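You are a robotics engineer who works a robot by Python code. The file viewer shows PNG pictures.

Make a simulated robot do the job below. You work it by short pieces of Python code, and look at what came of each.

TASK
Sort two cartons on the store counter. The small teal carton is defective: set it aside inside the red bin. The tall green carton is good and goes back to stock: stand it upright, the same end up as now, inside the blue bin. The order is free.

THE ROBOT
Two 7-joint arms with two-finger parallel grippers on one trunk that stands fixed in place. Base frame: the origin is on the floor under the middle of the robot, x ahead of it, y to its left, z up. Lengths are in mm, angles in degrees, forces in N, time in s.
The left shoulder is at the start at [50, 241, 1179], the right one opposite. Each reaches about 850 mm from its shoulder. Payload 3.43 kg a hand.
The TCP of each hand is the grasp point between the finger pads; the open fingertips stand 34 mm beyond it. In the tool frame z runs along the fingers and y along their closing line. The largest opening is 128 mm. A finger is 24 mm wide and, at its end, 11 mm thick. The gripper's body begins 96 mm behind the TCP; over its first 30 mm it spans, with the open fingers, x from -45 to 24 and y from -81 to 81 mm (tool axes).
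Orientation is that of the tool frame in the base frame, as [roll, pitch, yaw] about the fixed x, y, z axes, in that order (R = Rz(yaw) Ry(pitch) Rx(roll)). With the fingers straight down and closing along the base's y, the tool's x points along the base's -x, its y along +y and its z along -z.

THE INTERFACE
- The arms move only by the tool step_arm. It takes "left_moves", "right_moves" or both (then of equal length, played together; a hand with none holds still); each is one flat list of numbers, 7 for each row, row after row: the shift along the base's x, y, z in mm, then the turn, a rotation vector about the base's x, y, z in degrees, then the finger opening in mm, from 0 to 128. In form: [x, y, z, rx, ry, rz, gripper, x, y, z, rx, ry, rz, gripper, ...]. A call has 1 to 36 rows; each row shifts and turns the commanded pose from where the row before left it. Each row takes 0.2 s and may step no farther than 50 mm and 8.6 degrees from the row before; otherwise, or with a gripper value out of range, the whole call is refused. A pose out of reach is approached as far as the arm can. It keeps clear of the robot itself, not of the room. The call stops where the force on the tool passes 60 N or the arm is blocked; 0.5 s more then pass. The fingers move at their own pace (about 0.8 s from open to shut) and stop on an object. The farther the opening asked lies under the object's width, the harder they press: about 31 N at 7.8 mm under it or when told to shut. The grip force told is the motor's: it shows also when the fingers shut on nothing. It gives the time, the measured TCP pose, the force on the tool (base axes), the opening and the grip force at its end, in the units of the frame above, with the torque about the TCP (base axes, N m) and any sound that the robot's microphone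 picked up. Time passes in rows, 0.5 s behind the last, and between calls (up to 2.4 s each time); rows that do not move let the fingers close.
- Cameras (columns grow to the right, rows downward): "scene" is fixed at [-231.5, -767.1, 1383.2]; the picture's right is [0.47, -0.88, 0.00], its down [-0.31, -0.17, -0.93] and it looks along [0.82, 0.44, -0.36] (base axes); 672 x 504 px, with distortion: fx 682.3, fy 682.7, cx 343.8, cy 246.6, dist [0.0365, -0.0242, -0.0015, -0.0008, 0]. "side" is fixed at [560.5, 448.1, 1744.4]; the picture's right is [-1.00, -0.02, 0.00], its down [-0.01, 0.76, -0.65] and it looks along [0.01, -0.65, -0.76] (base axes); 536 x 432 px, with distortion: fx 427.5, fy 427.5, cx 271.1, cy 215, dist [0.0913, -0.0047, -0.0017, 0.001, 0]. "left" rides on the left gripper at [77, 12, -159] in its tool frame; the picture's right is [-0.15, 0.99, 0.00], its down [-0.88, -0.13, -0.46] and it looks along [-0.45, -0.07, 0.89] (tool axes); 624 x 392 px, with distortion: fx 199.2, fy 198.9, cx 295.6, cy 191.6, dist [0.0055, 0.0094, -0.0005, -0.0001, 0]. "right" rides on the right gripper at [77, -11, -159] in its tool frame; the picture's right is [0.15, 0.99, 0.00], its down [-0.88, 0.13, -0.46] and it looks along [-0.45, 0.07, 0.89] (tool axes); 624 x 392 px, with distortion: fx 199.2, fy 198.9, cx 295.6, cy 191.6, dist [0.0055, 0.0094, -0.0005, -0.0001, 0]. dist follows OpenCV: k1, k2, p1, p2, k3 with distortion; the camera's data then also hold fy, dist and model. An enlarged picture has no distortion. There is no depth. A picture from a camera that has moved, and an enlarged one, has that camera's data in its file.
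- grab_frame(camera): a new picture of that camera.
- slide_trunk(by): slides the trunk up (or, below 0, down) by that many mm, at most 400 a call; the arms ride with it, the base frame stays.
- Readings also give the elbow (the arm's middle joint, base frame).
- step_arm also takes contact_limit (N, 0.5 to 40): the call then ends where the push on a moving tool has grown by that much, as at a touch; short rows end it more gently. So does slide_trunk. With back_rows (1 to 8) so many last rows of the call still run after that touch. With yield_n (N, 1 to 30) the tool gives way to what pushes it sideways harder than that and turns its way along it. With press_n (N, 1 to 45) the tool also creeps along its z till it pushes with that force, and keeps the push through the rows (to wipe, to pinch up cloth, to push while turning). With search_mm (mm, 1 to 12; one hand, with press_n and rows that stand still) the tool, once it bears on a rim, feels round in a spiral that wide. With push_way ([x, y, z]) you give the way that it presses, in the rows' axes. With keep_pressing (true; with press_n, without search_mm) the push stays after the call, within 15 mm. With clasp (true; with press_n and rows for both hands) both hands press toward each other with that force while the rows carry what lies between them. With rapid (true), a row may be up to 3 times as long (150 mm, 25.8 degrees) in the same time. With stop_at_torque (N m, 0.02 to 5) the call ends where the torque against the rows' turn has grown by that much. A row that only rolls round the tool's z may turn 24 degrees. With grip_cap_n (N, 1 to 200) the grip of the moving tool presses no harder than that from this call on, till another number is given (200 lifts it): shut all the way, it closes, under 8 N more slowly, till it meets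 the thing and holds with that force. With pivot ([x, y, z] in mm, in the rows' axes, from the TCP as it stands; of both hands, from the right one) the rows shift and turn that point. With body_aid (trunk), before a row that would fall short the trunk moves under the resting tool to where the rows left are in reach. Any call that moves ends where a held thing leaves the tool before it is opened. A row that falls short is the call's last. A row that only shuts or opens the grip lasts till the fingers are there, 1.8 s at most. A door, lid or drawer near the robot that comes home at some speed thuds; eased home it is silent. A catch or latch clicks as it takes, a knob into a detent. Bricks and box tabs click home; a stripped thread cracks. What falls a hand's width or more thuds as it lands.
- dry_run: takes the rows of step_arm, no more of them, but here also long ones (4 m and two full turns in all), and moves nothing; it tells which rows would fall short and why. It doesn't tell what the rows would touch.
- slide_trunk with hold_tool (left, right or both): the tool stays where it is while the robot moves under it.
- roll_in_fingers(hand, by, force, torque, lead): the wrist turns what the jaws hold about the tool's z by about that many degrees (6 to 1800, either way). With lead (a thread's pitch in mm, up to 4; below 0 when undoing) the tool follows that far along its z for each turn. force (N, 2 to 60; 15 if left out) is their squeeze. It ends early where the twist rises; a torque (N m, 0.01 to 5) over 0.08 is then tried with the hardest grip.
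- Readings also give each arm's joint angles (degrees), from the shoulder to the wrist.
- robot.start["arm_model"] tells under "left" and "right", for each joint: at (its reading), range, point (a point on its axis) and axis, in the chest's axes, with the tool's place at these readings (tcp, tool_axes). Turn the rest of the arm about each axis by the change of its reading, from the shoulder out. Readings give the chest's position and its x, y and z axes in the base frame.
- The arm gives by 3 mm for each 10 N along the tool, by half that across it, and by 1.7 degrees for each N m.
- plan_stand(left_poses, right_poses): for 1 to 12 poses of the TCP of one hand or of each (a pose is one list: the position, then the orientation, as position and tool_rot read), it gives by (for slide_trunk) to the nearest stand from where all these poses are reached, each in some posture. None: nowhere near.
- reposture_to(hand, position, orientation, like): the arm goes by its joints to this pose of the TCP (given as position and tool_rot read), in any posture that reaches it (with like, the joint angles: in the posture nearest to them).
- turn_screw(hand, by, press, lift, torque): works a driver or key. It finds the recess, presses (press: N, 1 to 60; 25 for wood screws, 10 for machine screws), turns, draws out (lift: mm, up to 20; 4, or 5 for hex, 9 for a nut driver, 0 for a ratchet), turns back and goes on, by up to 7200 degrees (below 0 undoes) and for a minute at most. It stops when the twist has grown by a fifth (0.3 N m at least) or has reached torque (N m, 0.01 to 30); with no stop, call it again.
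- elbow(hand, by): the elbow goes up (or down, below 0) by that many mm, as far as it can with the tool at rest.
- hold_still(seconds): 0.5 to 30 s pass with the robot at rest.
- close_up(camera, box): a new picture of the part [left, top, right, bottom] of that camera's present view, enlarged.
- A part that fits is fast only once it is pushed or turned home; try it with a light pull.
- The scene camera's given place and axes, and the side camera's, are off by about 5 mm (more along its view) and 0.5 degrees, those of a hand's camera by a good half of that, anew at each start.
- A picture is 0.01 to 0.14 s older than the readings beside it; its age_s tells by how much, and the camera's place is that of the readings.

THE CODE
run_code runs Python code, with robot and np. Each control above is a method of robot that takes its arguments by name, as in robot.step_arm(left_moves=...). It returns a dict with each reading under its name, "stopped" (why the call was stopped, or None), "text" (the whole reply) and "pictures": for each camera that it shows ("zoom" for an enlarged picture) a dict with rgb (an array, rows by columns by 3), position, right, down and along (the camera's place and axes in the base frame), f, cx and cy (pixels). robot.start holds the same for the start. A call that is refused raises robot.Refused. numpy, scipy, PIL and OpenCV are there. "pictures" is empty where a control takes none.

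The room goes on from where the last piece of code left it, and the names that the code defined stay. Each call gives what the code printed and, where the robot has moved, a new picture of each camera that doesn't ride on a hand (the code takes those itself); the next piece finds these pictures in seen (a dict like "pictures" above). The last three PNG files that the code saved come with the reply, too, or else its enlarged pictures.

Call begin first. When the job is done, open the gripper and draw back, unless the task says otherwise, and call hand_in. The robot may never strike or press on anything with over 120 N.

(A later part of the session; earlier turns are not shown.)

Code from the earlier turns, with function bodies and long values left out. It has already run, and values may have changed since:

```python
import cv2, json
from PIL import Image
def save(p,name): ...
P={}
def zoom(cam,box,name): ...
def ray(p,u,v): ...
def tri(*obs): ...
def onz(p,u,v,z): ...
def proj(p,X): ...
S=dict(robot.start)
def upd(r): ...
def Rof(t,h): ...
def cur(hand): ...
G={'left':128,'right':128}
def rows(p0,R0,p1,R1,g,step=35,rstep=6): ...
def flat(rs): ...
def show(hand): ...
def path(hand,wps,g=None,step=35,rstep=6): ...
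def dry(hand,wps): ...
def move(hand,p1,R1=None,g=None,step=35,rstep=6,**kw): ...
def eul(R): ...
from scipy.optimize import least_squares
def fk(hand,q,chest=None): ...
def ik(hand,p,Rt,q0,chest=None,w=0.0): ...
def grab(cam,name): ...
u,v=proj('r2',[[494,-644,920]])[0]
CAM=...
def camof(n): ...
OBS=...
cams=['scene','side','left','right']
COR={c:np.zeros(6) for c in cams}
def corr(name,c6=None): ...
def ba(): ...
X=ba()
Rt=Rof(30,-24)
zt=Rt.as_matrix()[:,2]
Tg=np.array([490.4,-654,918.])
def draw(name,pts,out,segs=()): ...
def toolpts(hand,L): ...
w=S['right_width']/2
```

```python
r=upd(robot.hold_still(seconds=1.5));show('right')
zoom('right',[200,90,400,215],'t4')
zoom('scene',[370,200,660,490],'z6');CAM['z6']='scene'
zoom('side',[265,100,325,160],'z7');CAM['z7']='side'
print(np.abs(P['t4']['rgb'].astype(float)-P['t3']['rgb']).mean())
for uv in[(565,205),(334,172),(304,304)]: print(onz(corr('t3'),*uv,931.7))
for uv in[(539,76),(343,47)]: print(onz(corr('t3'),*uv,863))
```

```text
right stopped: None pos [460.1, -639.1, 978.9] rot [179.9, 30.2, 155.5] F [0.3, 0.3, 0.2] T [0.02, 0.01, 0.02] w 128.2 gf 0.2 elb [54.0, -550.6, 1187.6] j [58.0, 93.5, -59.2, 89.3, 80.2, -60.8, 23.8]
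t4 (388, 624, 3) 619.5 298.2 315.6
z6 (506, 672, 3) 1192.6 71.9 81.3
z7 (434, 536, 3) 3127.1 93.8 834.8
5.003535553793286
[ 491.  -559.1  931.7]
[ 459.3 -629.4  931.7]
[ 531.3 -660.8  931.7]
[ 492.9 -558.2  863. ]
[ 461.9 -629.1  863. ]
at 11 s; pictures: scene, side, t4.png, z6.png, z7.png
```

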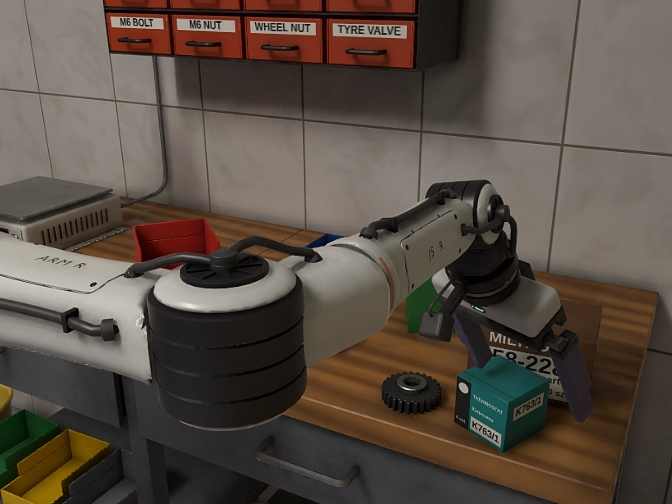

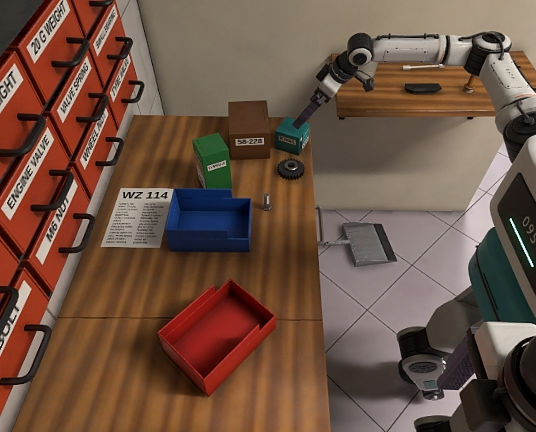

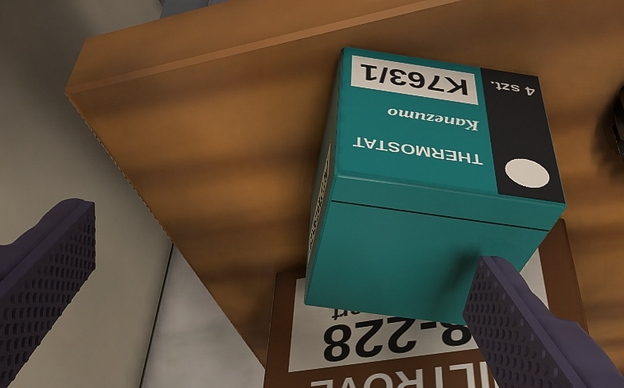

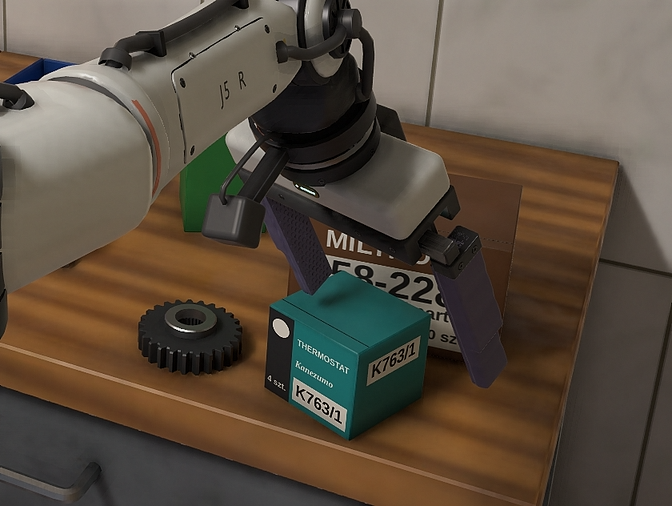

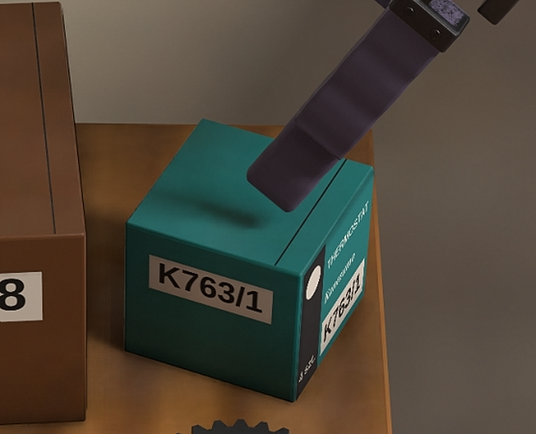

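```python
OBS.update({'nA':[('z6',268,306),('z7',302,276),('t4',565,205)],'nB':[('z6',354,357),('z7',374,165),('t4',334,172)],'nC':[('z6',431,313),('z7',204,119),('t4',304,304)],
'nAb':[('z6',264,389),('z7',295,402),('t4',539,76)],'nBb':[('z6',349,441),('t4',343,47)]})
tp=toolpts('right',[(12,-64,34),(-12,-64,34),(12,64,34),(-12,64,34),(-12,75,34),(12,75,34),(12,-75,34),(-12,-75,34)])
print(proj(corr('z7'),tp[4:6]),proj(corr('z6'),tp[6:8]))
FIX=[('t4',tp[0],95,201),('t4',tp[1],95,270),('t4',tp[2],483,256),('t4',tp[3],464,319),('z7',tp[4],245,173),('z7',tp[5],291,215),('z6',tp[6],489,391),('z6',tp[7],507,370)]
def ba():
    names=list(OBS);X0=np.array([tri(*OBS[n])[0] for n in names])
    sig={'scene':(5,5,8,.5,.5,.5),'side':(5,5,8,.5,.5,.5),'left':(3,3,4,.3,.3,.3),'right':(3,3,4,.3,.3,.3)}
    imgs=sorted({o[0] for n in names for o in OBS[n]})
    idx={im:[(i,o[1],o[2]) for i,n in enumerate(names) for o in OBS[n] if o[0]==im] for im in imgs}
    def f(x,raw=False):
        C={c:x[6*i:6*i+6] for i,c in enumerate(cams)};X=x[24:].reshape(-1,3);res=[];out=[]
        for im in imgs:
            a=np.array(idx[im]);p=corr(im,C[camof(im)]);e=proj(p,X[a[:,0].astype(int)])-a[:,1:]
            s=np.hypot(1.2,p['f']*0.002) if camof(im) in('left','right') else np.hypot(1.2,p['f']*0.0005)
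            res.append(e.ravel()/s);out+=[(im,names[int(i)],ee.round(1)) for i,ee in zip(a[:,0],e)]
        for im,x3,u,v in FIX:
            e=proj(corr(im,C[camof(im)]),x3)[0]-(u,v);res.append(e/2);out.append((im,'fix',e.round(1)))
        for c in cams: res.append(C[c]/np.array(sig[c]))
        return out if raw else np.concatenate(res)
    s=least_squares(f,np.r_[np.zeros(24),X0.ravel()],loss='soft_l1')
    for i,c in enumerate(cams): COR[c]=s.x[6*i:6*i+6];print(c,COR[c].round(2))
    X=dict(zip(names,s.x[24:].reshape(-1,3)))
    print([o for o in f(s.x,True) if np.abs(o[2]).max()>2.5])
    return X
X=ba()
for n in X: print(n,X[n].round(1))
print((X['nA']+X['nC'])/2)
```

```text
[[249.22230114 187.64076887]
 [294.95457064 225.09068572]] [[479.02851171 396.77167747]
 [501.59781096 367.83969268]]
scene [13.34  3.59  9.42  0.13  0.27  0.2 ]
side [0.4  3.36 0.77 0.02 0.08 0.2 ]
left [ 0.4  -2.13  2.29  0.19  0.09 -0.05]
right [ 3.5  -4.22 -1.2  -0.67  0.19  0.07]
[('t1', 'tA', array([0.2, 6.1])), ('t1', 'tD', array([-0.5,  3.1])), ('t2', 'tB', array([-1.6, -4.8])), ('t2', 'tC', array([-0.4, -2.9])), ('t2', 'tAb', array([-1.4, -6.2])), ('z1', 'tD', array([-4.3,  0.5])), ('z1', 'tAb', array([ 0.2, -3.9])), ('z6', 'nB', array([ 3.1, -0. ])), ('z6', 'nC', array([-0.5,  3.1])), ('z7', 'fix', array([0.1, 4.1])), ('z6', 'fix', array([-4.5,  1.3])), ('z6', 'fix', array([ 0.1, -6.8]))]
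tA [ 473.6 -601.7  928.9]
tB [ 441.2 -673.6  928.2]
tC [ 513.6 -704.7  928.8]
tD [ 545.1 -633.1  929. ]
tAb [ 472.3 -602.3  859.5]
tBb [ 441.1 -673.7  861.9]
brb [ 580.6 -542.1  861.3]
bF+ [ 625.4 -187.5  913.7]
bF- [ 625.7 -323.3  913.9]
bB- [ 824.3 -321.8  947.3]
bB+ [ 824.  -186.   947.9]
bF+b [ 625.9 -186.6  859.7]
bS+ [ 674.4 -187.4  948.4]
bS- [ 675.3 -322.6  948.5]
bolt [ 584.9 -336.9  915. ]
gear [ 516.9 -484.8  885.1]
rF+ [559.9  17.  913.4]
rF- [659.8 -74.1 913.3]
rB- [790.2  73.6 947.8]
rB+ [688.6 164.4 948.5]
rF+b [557.6  17.4 860.1]
gA [ 686.2 -404.7 1008.3]
gB [ 718.7 -476.6 1007.4]
gC [ 785.  -444.1 1007.9]
gD [ 755.5 -376.8 1007.4]
gAb [ 689.8 -408.9  858.7]
gBb [ 723.1 -475.4  858.2]
nA [ 492.3 -555.2  927.1]
nB [ 459.4 -626.7  928. ]
nC [ 531.7 -658.5  928.4]
nAb [ 492.1 -555.1  859.3]
nBb [ 460.4 -626.4  860.3]
[ 512.03654466 -606.842673    927.73791597]
at 11 s; pictures: none, as the robot has not moved
```

```python
Tg=np.array([507.2,-605.4,915.])
move('right',Tg-78*zt,Rt,g=114,step=15)
zoom('right',[200,90,400,215],'t5')
draw('t5',[X[k] for k in('nA','nB','nC','nAb','nBb')]+toolpts('right',[(a,b*S['right_width']/2,34) for a in(-12,12) for b in(-1,1)]),'t5d.png')
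```

```text
right stopped: None pos [472.1, -589.9, 981.5] rot [-179.9, 30.1, 156.1] F [1.0, -0.6, -0.2] T [0.01, -0.02, 0.02] w 114.2 gf 0.0 elb [64.6, -552.8, 1184.8] j [58.1, 91.6, -57.6, 97.1, 74.8, -64.4, 33.3]
t5 (388, 624, 3) 619.5 298.2 315.6
at 12 s; pictures: scene, side, t5.png, t5d.png
```

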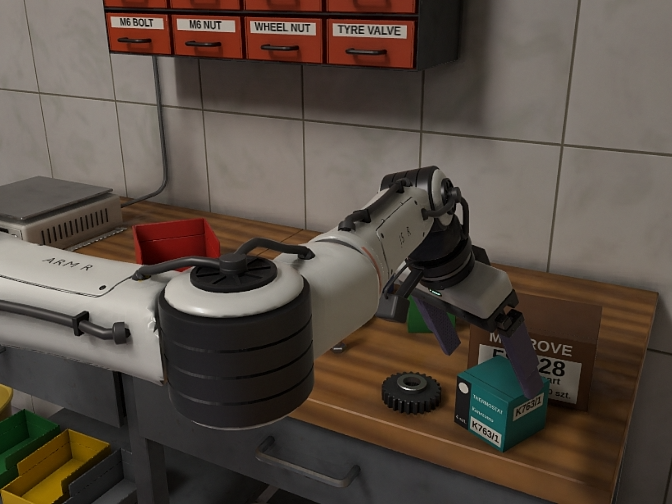

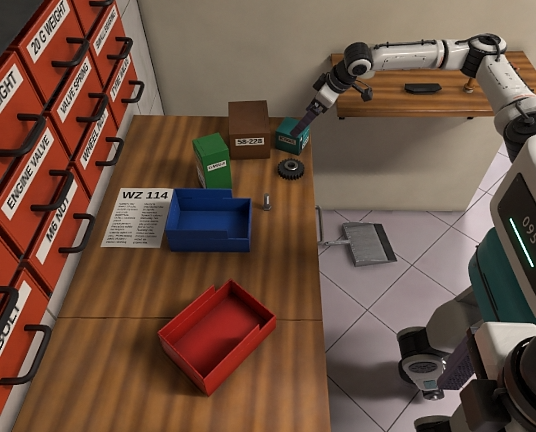

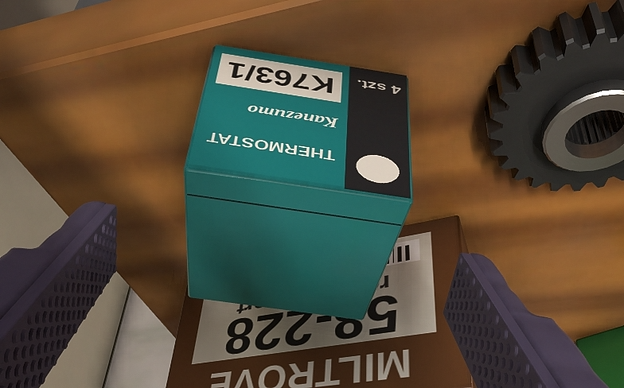

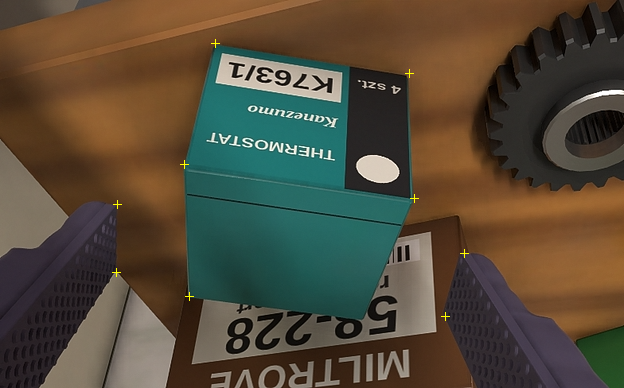

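```python
move('right',Tg,Rt,step=15,contact_limit=6)
zoom('right',[190,110,410,250],'t6')
```

```text
right stopped: None pos [508.0, -604.4, 915.5] rot [-180.0, 30.0, 156.1] F [0.5, 0.5, -0.2] T [0.01, 0.0, 0.01] w 114.2 gf 0.1 elb [97.1, -545.5, 1154.8] j [53.8, 83.1, -60.3, 86.0, 71.2, -56.9, 31.2]
t6 (388, 624, 3) 552.7 299.8 226.1
at 16 s; pictures: scene, side, t6.png
```

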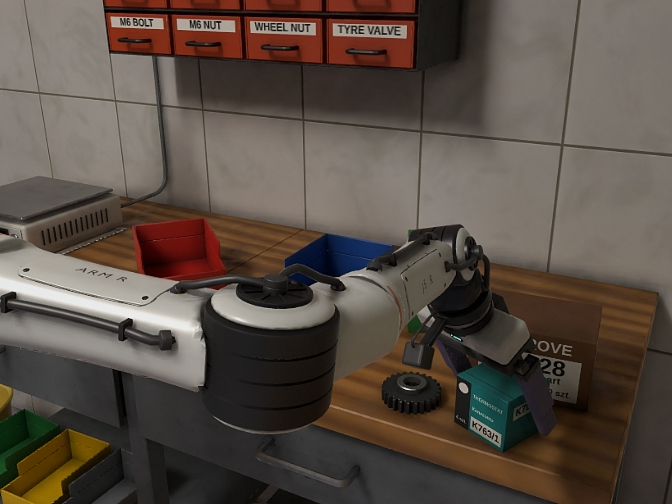

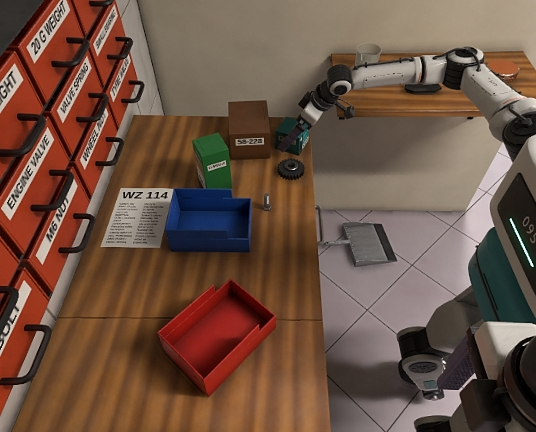

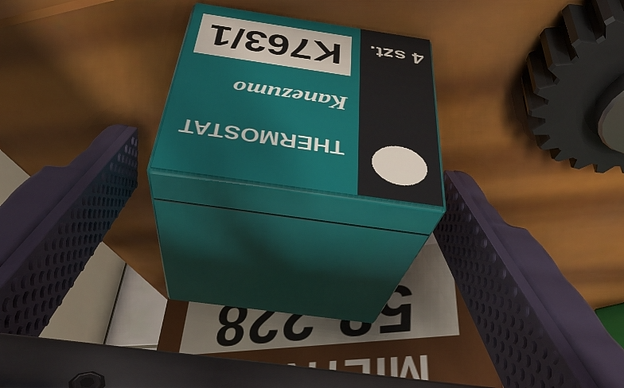

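```python
def grip(hand,g,n=3,**kw):
    G[hand]=g
    r=upd(robot.step_arm(**{hand+'_moves':flat([[0,0,0,0,0,0,g]]*n)},**kw));show(hand);return r
grip('right',0,n=5,grip_cap_n=20)
zoom('right',[190,110,410,250],'t7')
pg,Rg=cur('right')
if 70<S['right_width']<85:
    move('right',pg+[0,0,30],step=10)
    r=upd(robot.hold_still(seconds=0.8));show('right')
    zoom('right',[190,110,410,250],'t8')
```

```text
right stopped: None pos [507.5, -606.4, 915.9] rot [-179.8, 30.0, 156.2] F [0.7, 0.4, 1.2] T [0.01, -0.04, -0.02] w 78.7 gf 17.7 elb [103.6, -546.4, 1153.6] j [53.9, 82.9, -60.2, 85.7, 71.2, -57.1, 30.9]
t7 (388, 624, 3) 552.7 299.8 226.1
right stopped: None pos [506.1, -605.6, 945.9] rot [-179.6, 29.9, 156.2] F [0.2, -0.3, -1.5] T [0.0, 0.0, 0.0] w 78.7 gf 18.0 elb [101.2, -548.7, 1159.5] j [56.4, 83.5, -57.8, 86.4, 72.1, -61.9, 29.5]
right stopped: None pos [506.2, -605.6, 945.4] rot [-179.6, 29.9, 156.2] F [0.4, 0.0, -2.2] T [-0.02, 0.01, 0.02] w 78.7 gf 18.0 elb [101.2, -548.7, 1159.5] j [56.4, 83.5, -57.9, 86.4, 72.1, -61.9, 29.5]
t8 (388, 624, 3) 552.7 299.8 226.1
at 20 s; pictures: scene, side, t7.png, t8.png
```

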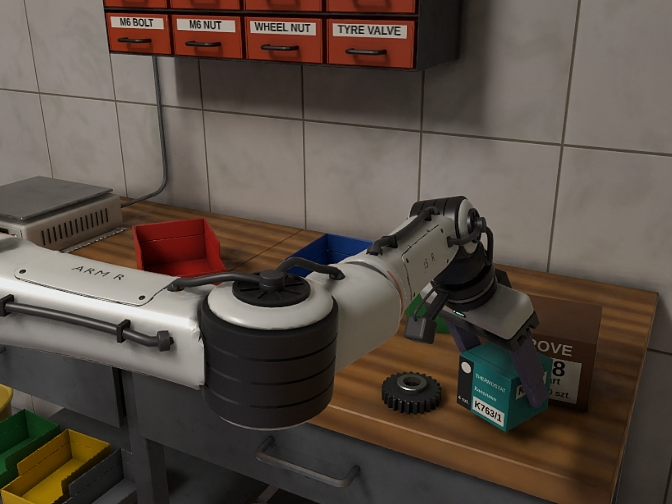

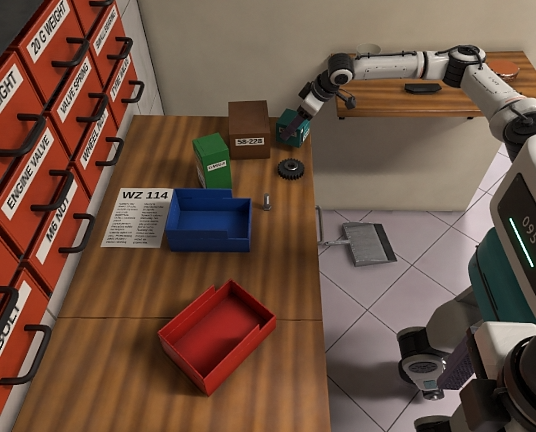

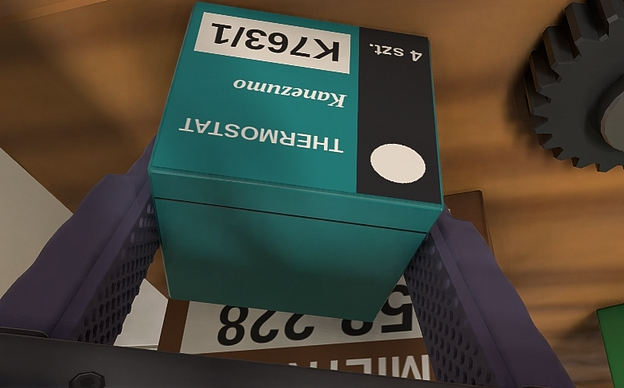

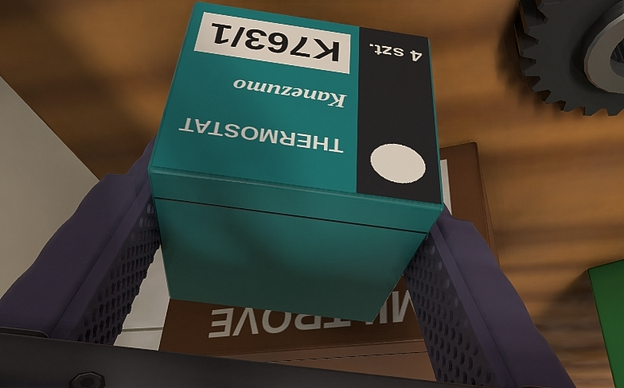

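```python
move('right',(495,-595,1070),Rof(30,-24),step=25)
dry('right',[((520,-320,1070),Rof(30,10)),((600,-40,1050),Rof(30,48)),((647,12,1030),None),((647,12,915),None)])
```

```text
right stopped: None pos [494.6, -595.6, 1069.5] rot [179.4, 29.8, 155.8] F [-0.1, 0.7, -2.3] T [0.05, -0.01, 0.01] w 78.7 gf 18.3 elb [103.7, -545.0, 1171.3] j [67.8, 82.9, -47.4, 88.0, 73.5, -83.4, 25.9]
every row is in reach
at 21 s; pictures: scene, side
```

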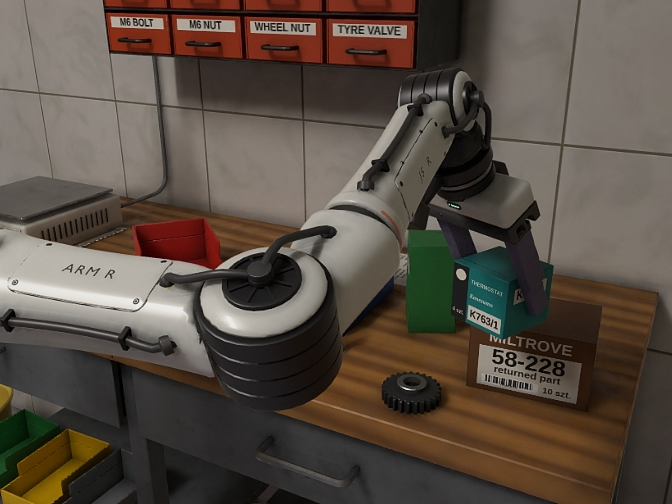

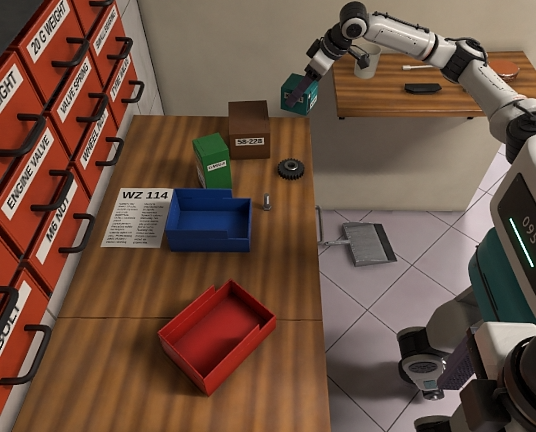

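```python
move('right',(520,-320,1070),Rof(30,10),step=25,rstep=4)
move('right',(610,-28,1050),Rof(30,48),step=25,rstep=4)
grab('right','r4')
zoom('right',[170,50,430,215],'t9')
```

```text
right stopped: None pos [519.8, -319.1, 1070.5] rot [-179.5, 30.3, -169.4] F [0.1, -1.4, -1.2] T [-0.02, -0.01, 0.03] w 78.7 gf 18.0 elb [190.5, -516.1, 1155.4] j [77.5, 65.5, -55.2, 110.9, 76.9, -88.2, 30.8]
right stopped: None pos [608.4, -25.7, 1051.1] rot [-179.8, 29.8, -132.1] F [-0.3, 0.2, -1.1] T [-0.02, -0.03, 0.01] w 78.7 gf 17.9 elb [349.7, -326.7, 1150.6] j [83.3, 19.0, -63.2, 76.5, 74.4, -82.6, 5.2]
t9 (388, 624, 3) 470.7 301.6 333.0
at 27 s; pictures: scene, side, r4.png, t9.png
```

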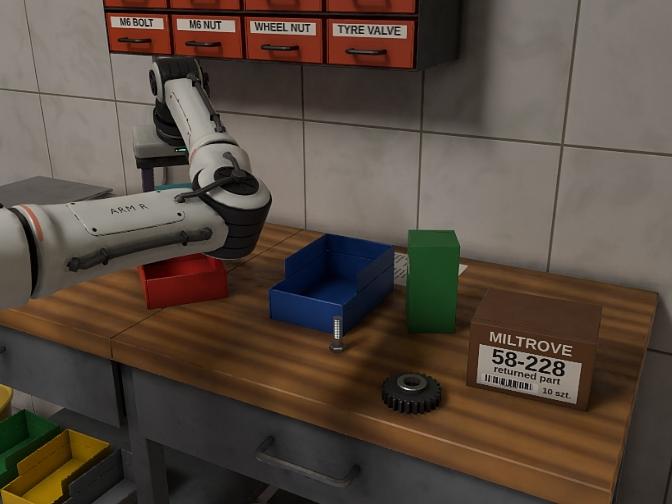

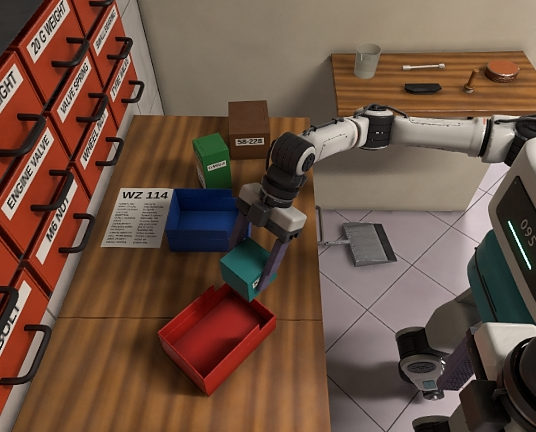

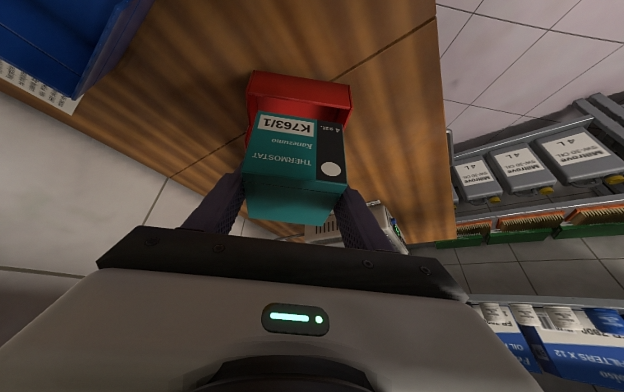

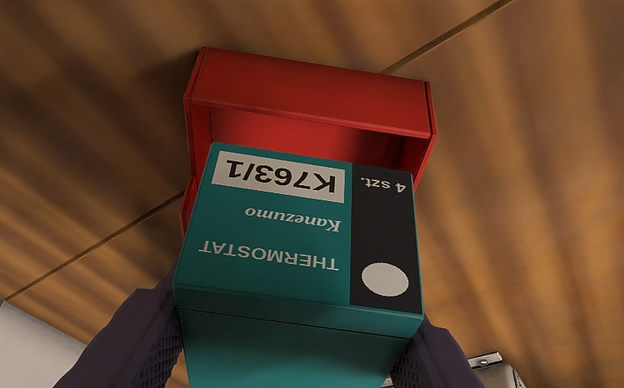

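```python
c=corr('t9')
a,b=onz(c,183,97,913.5),onz(c,438,135,913.5);print(a,b,(a+b)/2,np.linalg.norm(a-b),np.degrees(np.arctan2(*(b-a)[1::-1]))-90)
a2,b2=onz(c,201,46,860),onz(c,429,81,860);print(a2,b2,(a2+b2)/2,np.linalg.norm(a2-b2))
h=48.3;u=np.array([np.cos(np.radians(h)),np.sin(np.radians(h)),0]);v=np.array([-u[1],u[0],0])
Fr=((a+b)/2+(X['rF+']+X['rF-'])/2)/2
Tr=Fr+58*u;print(Fr,Tr)
move('right',(Tr[0],Tr[1],1020),Rof(30,h),step=15)
zoom('right',[170,50,430,215],'t10')
zoom('side',[150,230,300,400],'z8');CAM['z8']='side'
```

```text
[662.4 -70.8 913.5] [558.3  20.3 913.5] [610.35 -25.25 913.5 ] 138.3330040156723 48.810178487508665
[663.  -70.8 860. ] [559.   19.8 860. ] [611.  -25.5 860. ] 137.92882222363824
[610.11279258 -26.90588148 913.41859431] [648.69615315  16.3991331  913.41859431]
right stopped: None pos [651.8, 14.0, 1019.3] rot [179.6, 30.2, -131.9] F [-0.1, 0.0, -1.2] T [0.0, 0.04, 0.0] w 78.7 gf 17.9 elb [359.6, -270.6, 1146.7] j [82.1, 8.8, -64.8, 59.2, 72.1, -75.9, -2.3]
t10 (388, 624, 3) 470.7 301.6 333.0
z8 (434, 536, 3) 1108.4 386.4 -38.9
at 30 s; pictures: scene, side, t10.png, z8.png
```

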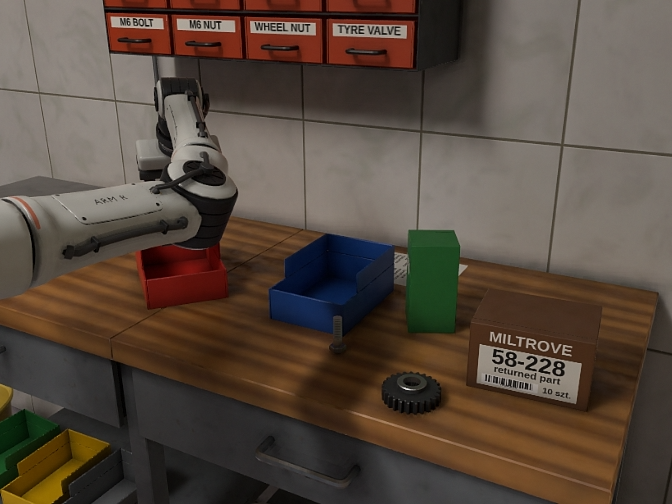

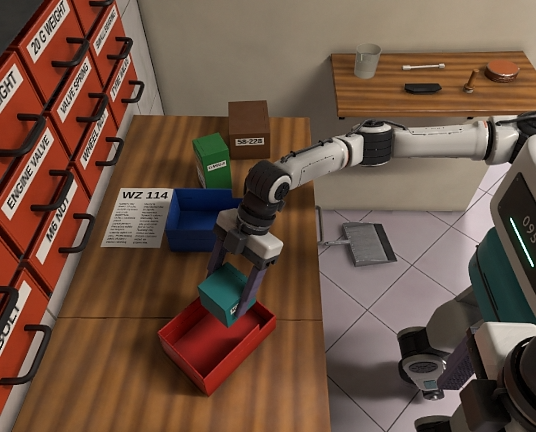

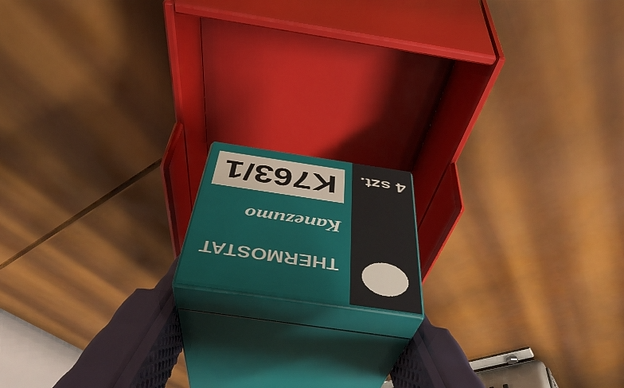

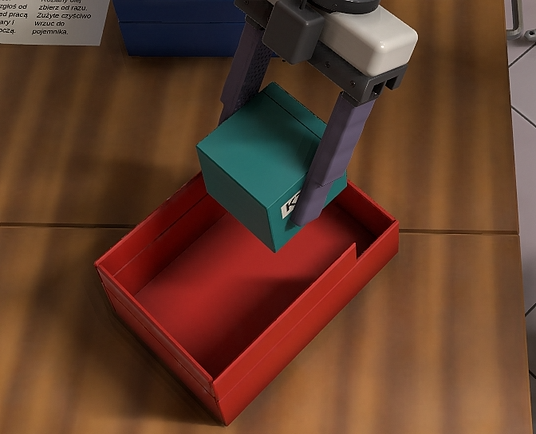

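```python
c=corr('t10')
a,b=onz(c,161,162,948),onz(c,463,208,948);print(a,b,np.linalg.norm(a-b),((a+b)/2-Fr)@u,((a+b)/2-Fr)@v)
print((onz(c,504,62,913.5)-Fr)@np.stack([u,v],1))
def settle(hand,t=0.5): upd(robot.hold_still(seconds=t))
def rel(hand='right'):
    d=cur(hand)[0]-Fr;print('along',round(d@u,1),'lat',round(d@v,1),'z',cur(hand)[0][2])
settle('right');rel()
move('right',(Tr[0],Tr[1],1012),Rof(30,h),step=5);settle('right');rel()
move('right',(Tr[0],Tr[1],975),Rof(30,h),step=10,contact_limit=4);rel()
zoom('right',[170,50,430,215],'t11')
zoom('side',[150,230,300,400],'z8')
```

```text
[692.2 -34.9 948. ] [591.5  55.4 948. ] 135.2574582047142 48.85455355835317 1.0210093504356705
[ 1.60096993 69.61578929]
along 58.4 lat -3.7 z 1019.5
right stopped: None pos [648.4, 16.4, 1009.6] rot [-180.0, 30.0, -131.6] F [0.0, 0.0, -1.3] T [-0.02, -0.03, 0.01] w 78.7 gf 17.8 elb [355.3, -270.9, 1141.9] j [81.4, 8.8, -65.3, 60.1, 71.2, -75.4, -1.6]
along 57.6 lat -0.2 z 1009.5
right stopped: None pos [647.5, 16.8, 976.6] rot [-180.0, 30.0, -131.6] F [0.6, -0.1, -0.1] T [-0.02, -0.01, 0.0] w 78.7 gf 18.5 elb [353.9, -270.2, 1122.2] j [77.9, 9.3, -66.2, 61.0, 69.3, -72.6, -1.5]
along 57.5 lat 1.2 z 976.6
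t11 (388, 624, 3) 470.7 301.6 333.0
z8 (434, 536, 3) 1108.4 386.4 -38.9
at 33 s; pictures: scene, side, t11.png, z8.png
```

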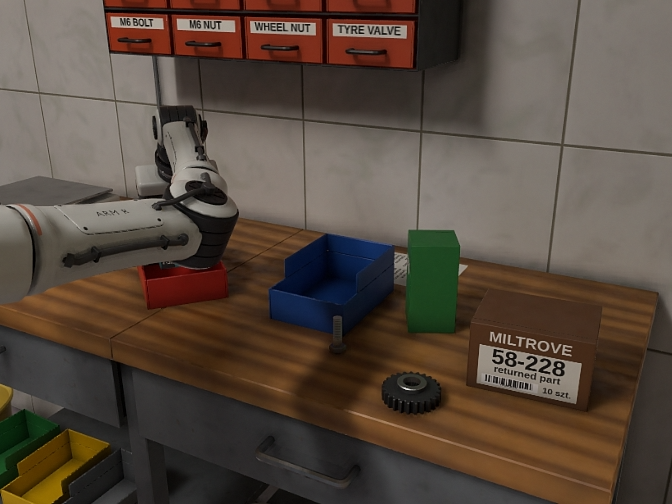

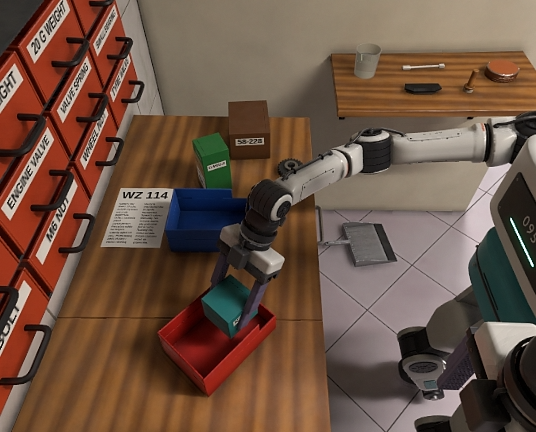

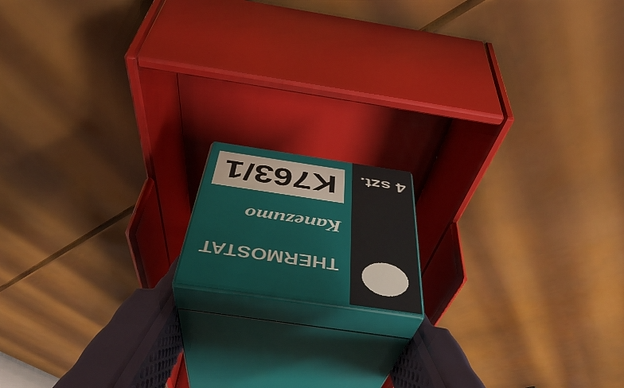

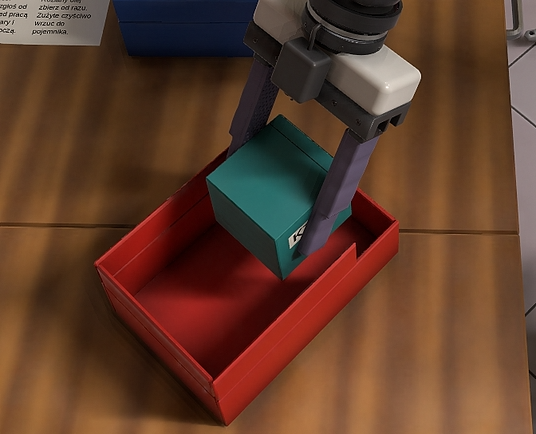

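```python
p,R=cur('right')
move('right',p+[0,0,-46],step=10,contact_limit=4);rel()
if not S['stopped']:
    p,R=cur('right')
    move('right',(p[0],p[1],913),step=2,contact_limit=3);rel()
settle('right');show('right');rel()
zoom('right',[150,50,450,240],'t12')
zoom('side',[150,230,300,400],'z8')
```

```text
right stopped: None pos [647.6, 15.9, 929.8] rot [-180.0, 30.0, -131.6] F [1.1, -0.3, -1.3] T [0.01, 0.02, 0.01] w 78.7 gf 18.1 elb [347.9, -273.8, 1098.3] j [73.4, 9.3, -67.3, 60.3, 67.0, -68.4, -2.6]
along 56.9 lat 0.5 z 929.8
right stopped: stopped in row 8 (right hand): the force on the tool changed by as much as was asked; the commanded pose now lies on the row's line, as far along as the tool got pos [647.7, 16.5, 920.3] rot [-180.0, 30.1, -131.7] F [0.5, -0.4, 0.0] T [0.04, -0.02, -0.01] w 78.7 gf 18.2 elb [347.6, -273.9, 1095.2] j [72.4, 9.0, -67.4, 59.5, 66.5, -67.2, -3.1]
  >> stopped in row 8 (right hand): the force on the tool changed by as much as was asked; the commanded pose now lies on the row's line, as far along as the tool got
along 57.4 lat 0.8 z 920.3
right stopped: None pos [647.7, 16.5, 920.3] rot [179.9, 30.1, -131.6] F [0.1, 0.6, 0.1] T [0.05, 0.01, 0.03] w 78.7 gf 17.7 elb [347.6, -273.9, 1095.2] j [72.4, 9.0, -67.4, 59.6, 66.5, -67.2, -3.1]
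along 57.4 lat 0.8 z 920.3
t12 (388, 624, 3) 408.5 303.1 289.0
z8 (434, 536, 3) 1108.4 386.4 -38.9
at 38 s; pictures: scene, side, t12.png, z8.png
```

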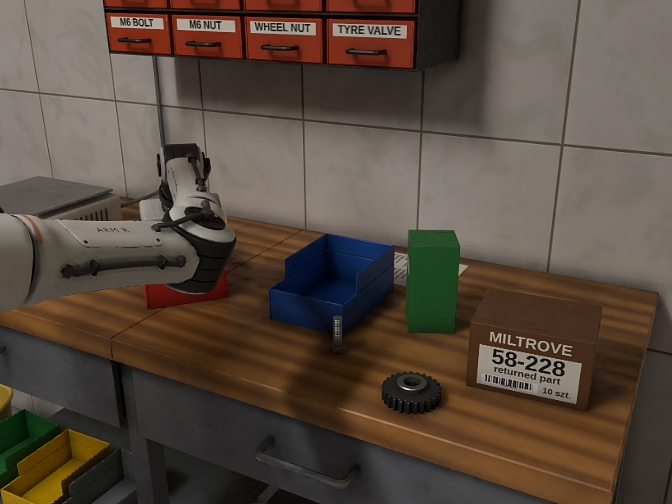

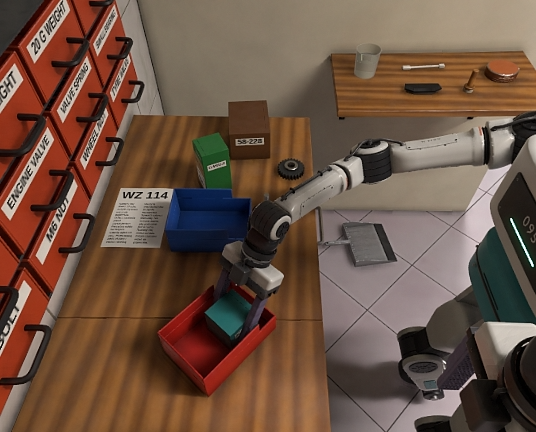

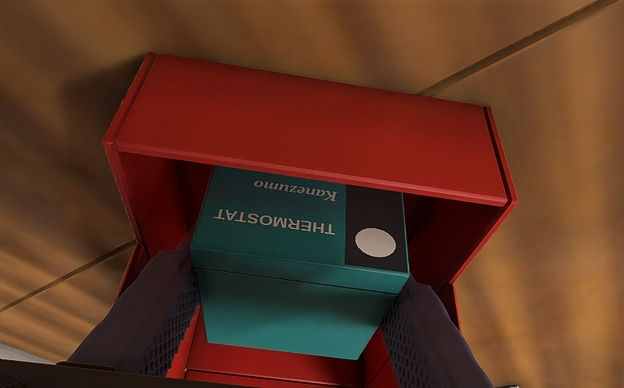

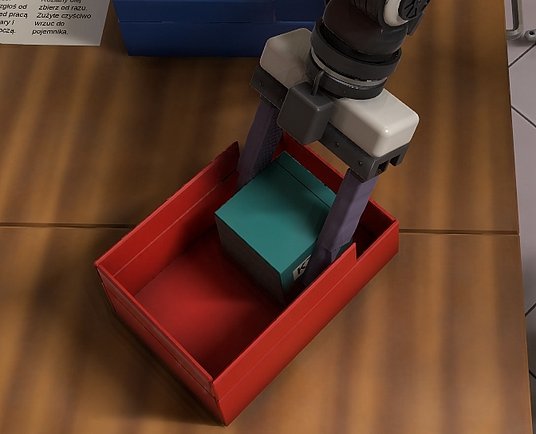

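```python
grip('right',89,n=4)
p,R=cur('right');z=R.as_matrix()[:,2]
if S['right_width']>86:
    move('right',p-25*z+[0,0,55],step=10,contact_limit=4)
    if not S['stopped']:
        move('right',(610,-28,1060),Rof(30,h),step=20)
zoom('right',[170,50,430,215],'t13')
zoom('side',[150,230,300,400],'z8')
```

```text
right stopped: None pos [647.4, 18.1, 919.0] rot [179.8, 29.6, -131.7] F [0.2, 0.1, -0.1] T [-0.02, -0.03, 0.0] w 88.5 gf 0.0 elb [347.4, -265.5, 1094.7] j [72.6, 8.6, -67.4, 58.7, 66.7, -67.6, -3.5]
right stopped: None pos [640.2, 6.4, 995.2] rot [179.8, 29.6, -131.8] F [-0.6, 0.5, 0.3] T [0.0, -0.01, -0.04] w 88.5 gf 0.1 elb [351.6, -283.2, 1125.2] j [78.3, 11.1, -63.8, 64.3, 69.2, -76.1, -0.8]
right stopped: None pos [608.4, -26.3, 1061.1] rot [-179.8, 30.3, -131.7] F [-0.1, -1.1, -1.1] T [0.01, 0.01, 0.03] w 88.5 gf 0.2 elb [349.9, -323.5, 1147.3] j [82.7, 19.0, -61.5, 76.7, 73.7, -83.2, 4.5]
t13 (388, 624, 3) 470.7 301.6 333.0
z8 (434, 536, 3) 1108.4 386.4 -38.9
at 45 s; pictures: scene, side, t13.png, z8.png
```

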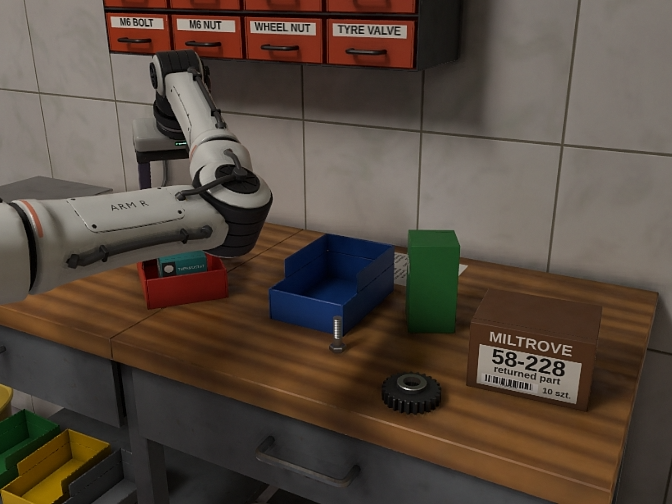

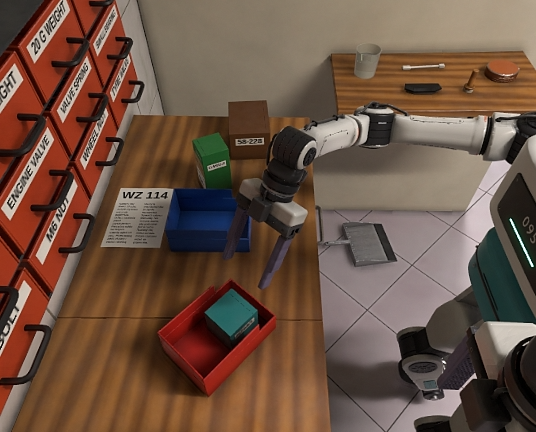

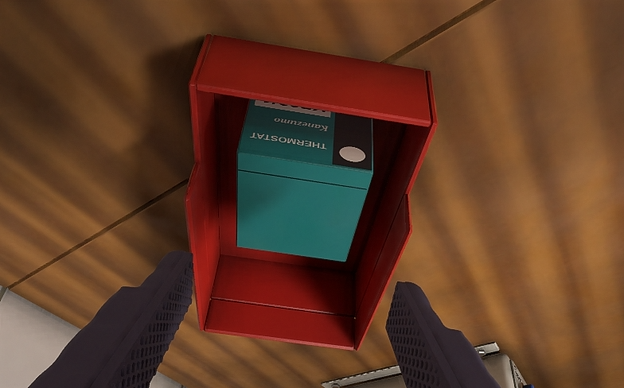

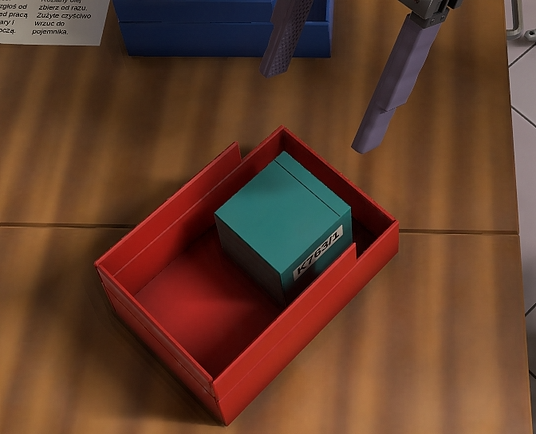

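```python
hg=24.5;Rg=Rof(50,hg);zg=Rg.as_matrix()[:,2];Tg=np.array([735,-427,985.])
dry('right',[((570,-280,1090),Rof(40,28)),(Tg-130*zg,Rg),(Tg,Rg),(Tg+[0,0,120],Rg),((725,-254,1105),Rof(50,0)),((725,-254,985),None)])
move('right',(570,-280,1090),Rof(40,28),g=120,step=30,rstep=5)
zoom('right',[150,60,410,220],'g0')
move('right',Tg-130*zg,Rg,step=25,rstep=4);settle('right')
grab('right','r5')
zoom('right',[200,70,400,215],'g1')
```

```text
every row is in reach
right stopped: None pos [569.1, -280.8, 1090.4] rot [-179.9, 39.8, -152.0] F [-0.2, -0.1, 0.1] T [-0.06, 0.03, -0.03] w 119.8 gf 0.0 elb [213.5, -500.6, 1139.9] j [69.8, 59.8, -46.7, 103.2, 78.4, -77.9, 9.6]
g0 (388, 624, 3) 480.3 348.9 317.9
right stopped: None pos [643.5, -469.6, 1069.2] rot [179.9, 50.0, -155.3] F [0.0, -0.3, 0.4] T [0.03, -0.01, 0.01] w 119.8 gf 0.0 elb [196.2, -511.4, 1128.5] j [65.7, 62.7, -41.9, 67.9, 92.2, -64.8, -29.1]
g1 (388, 624, 3) 534.8 300.1 325.5
at 50 s; pictures: scene, side, g0.png, r5.png, g1.png
```

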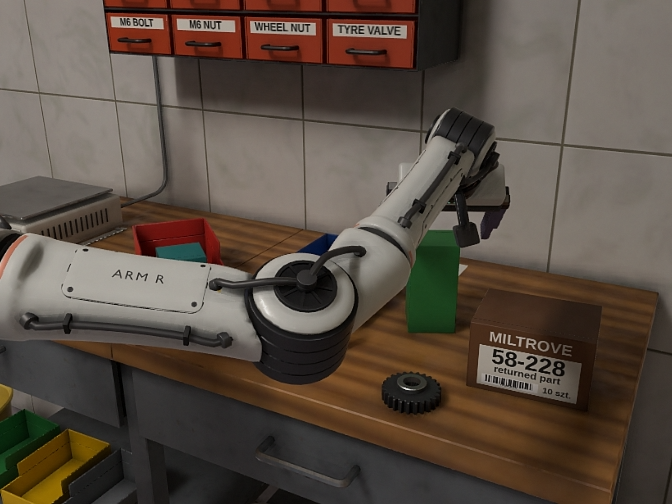

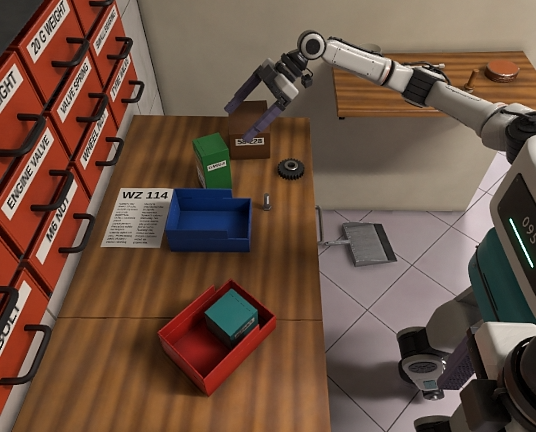

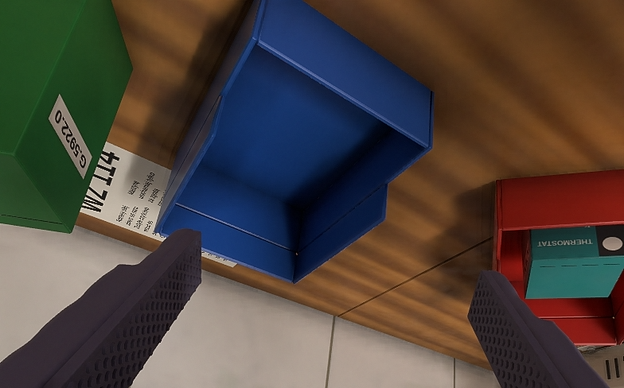

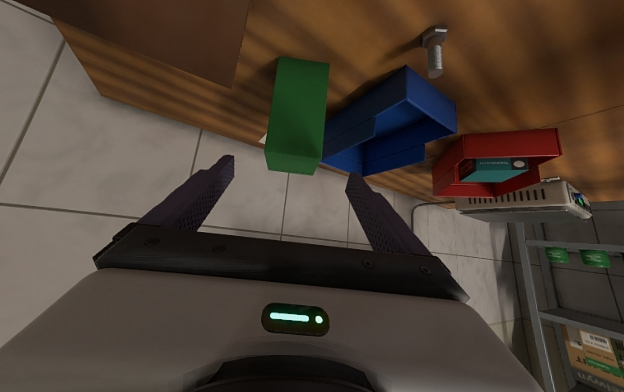

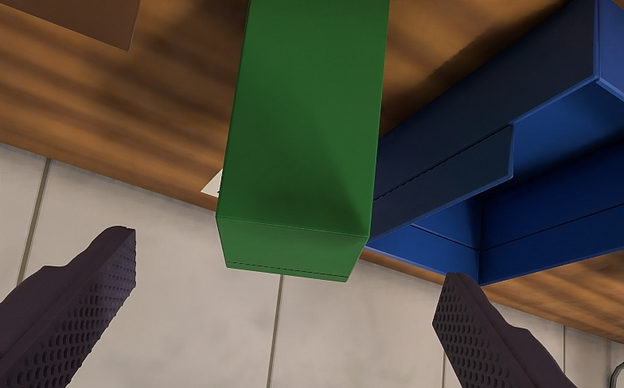

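```python
gA=tri((corr('g1'),370,237),(corr('g0'),15,154),(corr('z2'),238,165),(corr('z1'),183,80))
gB=tri((corr('g1'),215,216),(corr('z2'),215,125),(corr('z1'),275,82))
gC=tri((corr('g1'),227,267),(corr('z2'),152,143),(corr('z1'),265,53))
gD=tri((corr('g1'),346,282),(corr('g0'),71,233),(corr('z2'),171,184),(corr('z1'),185,52))
print(gA,gB,gC,gD,sep='\n');GC=np.array([gA[0],gB[0],gC[0],gD[0]]);print(GC.mean(0))
print([onz(corr('g1'),*uv,1008) for uv in[(370,237),(215,216),(227,267),(346,282)]])
print([onz(corr('r5'),*uv,860) for uv in[(329,63),(279,57)]])
print('blue',onz(corr('g0'),431,149,914),onz(corr('g0'),252,40,914),onz(corr('g0'),294,284,948),onz(corr('g0'),154,232,948))
move('right',Tg-75*zg,Rg,g=114,step=15);settle('right')
zoom('right',[190,90,410,230],'g2')
draw('g2',list(GC)+toolpts('right',[(a,b*S['right_width']/2,34) for a in(-12,12) for b in(-1,1)]),'g2d.png')
```

```text
(array([ 687.1, -406.7, 1008.7]), [2.9, 0.8, 0.5, 3.2])
(array([ 719. , -476.2, 1008.7]), [2.1, 0.8, 1.5])
(array([ 784.9, -443.3, 1009.4]), [2.0, 0.8, 1.6])
(array([ 755.4, -375.9, 1008.3]), [1.9, 1.2, 0.3, 1.3])
[ 736.6   -425.525 1008.775]
[array([ 692.9, -405.7, 1008. ]), array([ 726. , -474.2, 1008. ]), array([ 795. , -439.2, 1008. ]), array([ 761.4, -372.1, 1008. ])]
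[array([ 691.7, -408.7,  860. ]), array([ 726.7, -473.2,  860. ])]
blue [ 628.3 -185.6  914. ] [ 630.7 -321.7  914. ] [ 825.8 -183.3  948. ] [ 826.  -320.5  948. ]
right stopped: None pos [685.5, -448.5, 1032.3] rot [-180.0, 50.0, -155.5] F [-0.5, 0.4, 0.4] T [0.02, -0.03, 0.02] w 113.7 gf 0.1 elb [233.5, -481.8, 1116.2] j [66.3, 54.5, -43.4, 59.3, 88.8, -61.3, -32.1]
g2 (388, 624, 3) 553.0 299.8 281.7
at 51 s; pictures: scene, side, g2.png, g2d.png
```

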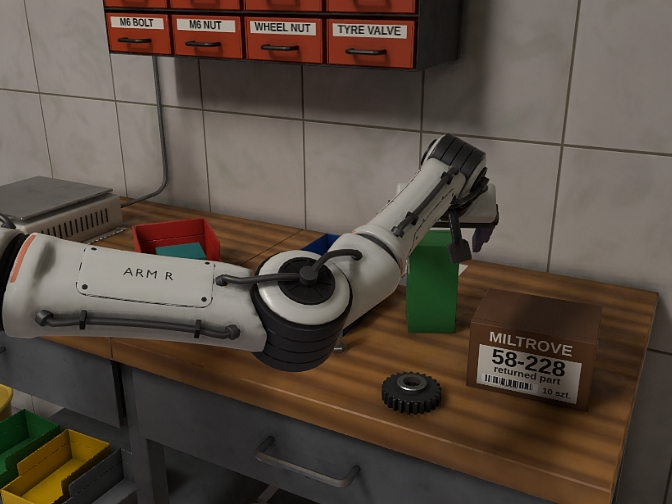

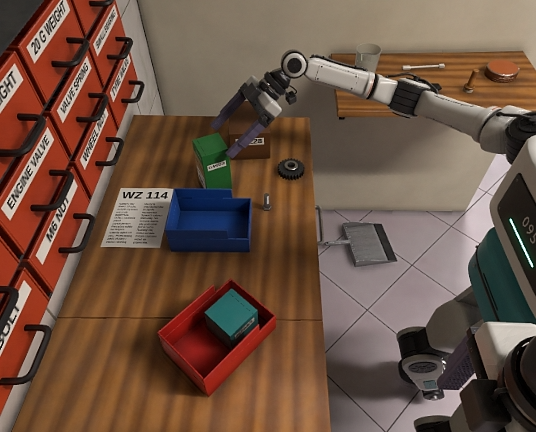

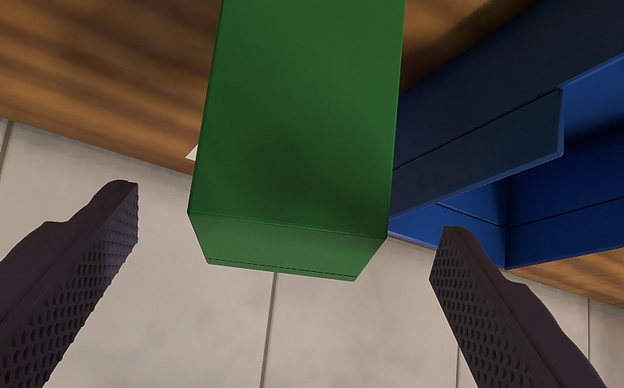

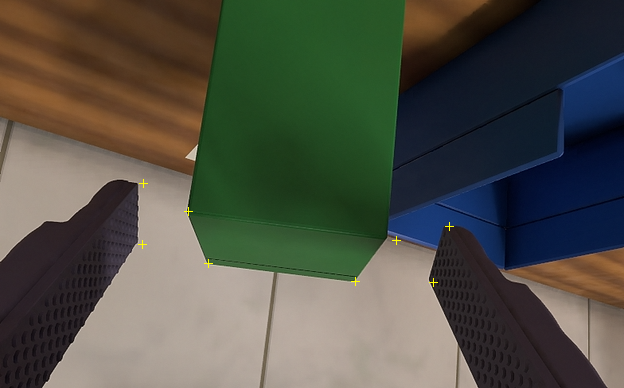

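```python
hg=25.5;Rg=Rof(50,hg);Tg=np.array([737,-425.7,985.])
move('right',Tg,Rg,step=12,contact_limit=4);settle('right');show('right')
zoom('right',[180,90,420,260],'g3')
zoom('side',[170,90,290,210],'z9');CAM['z9']='side'
```

```text
right stopped: None pos [735.5, -427.9, 984.2] rot [179.9, 50.0, -154.9] F [0.2, 1.1, -0.5] T [0.0, 0.02, 0.0] w 113.7 gf 0.0 elb [280.8, -437.3, 1105.9] j [69.5, 41.7, -44.0, 40.4, 87.1, -57.7, -42.4]
right stopped: None pos [735.4, -428.5, 984.6] rot [179.9, 50.0, -154.9] F [-0.5, 0.5, 0.0] T [0.05, 0.0, 0.0] w 113.7 gf 0.1 elb [280.7, -437.8, 1109.3] j [69.7, 41.6, -44.0, 39.9, 87.1, -57.7, -42.6]
g3 (388, 624, 3) 455.2 301.9 231.8
z9 (434, 536, 3) 1559.4 417.1 451.7
at 55 s; pictures: scene, side, g3.png, z9.png
```

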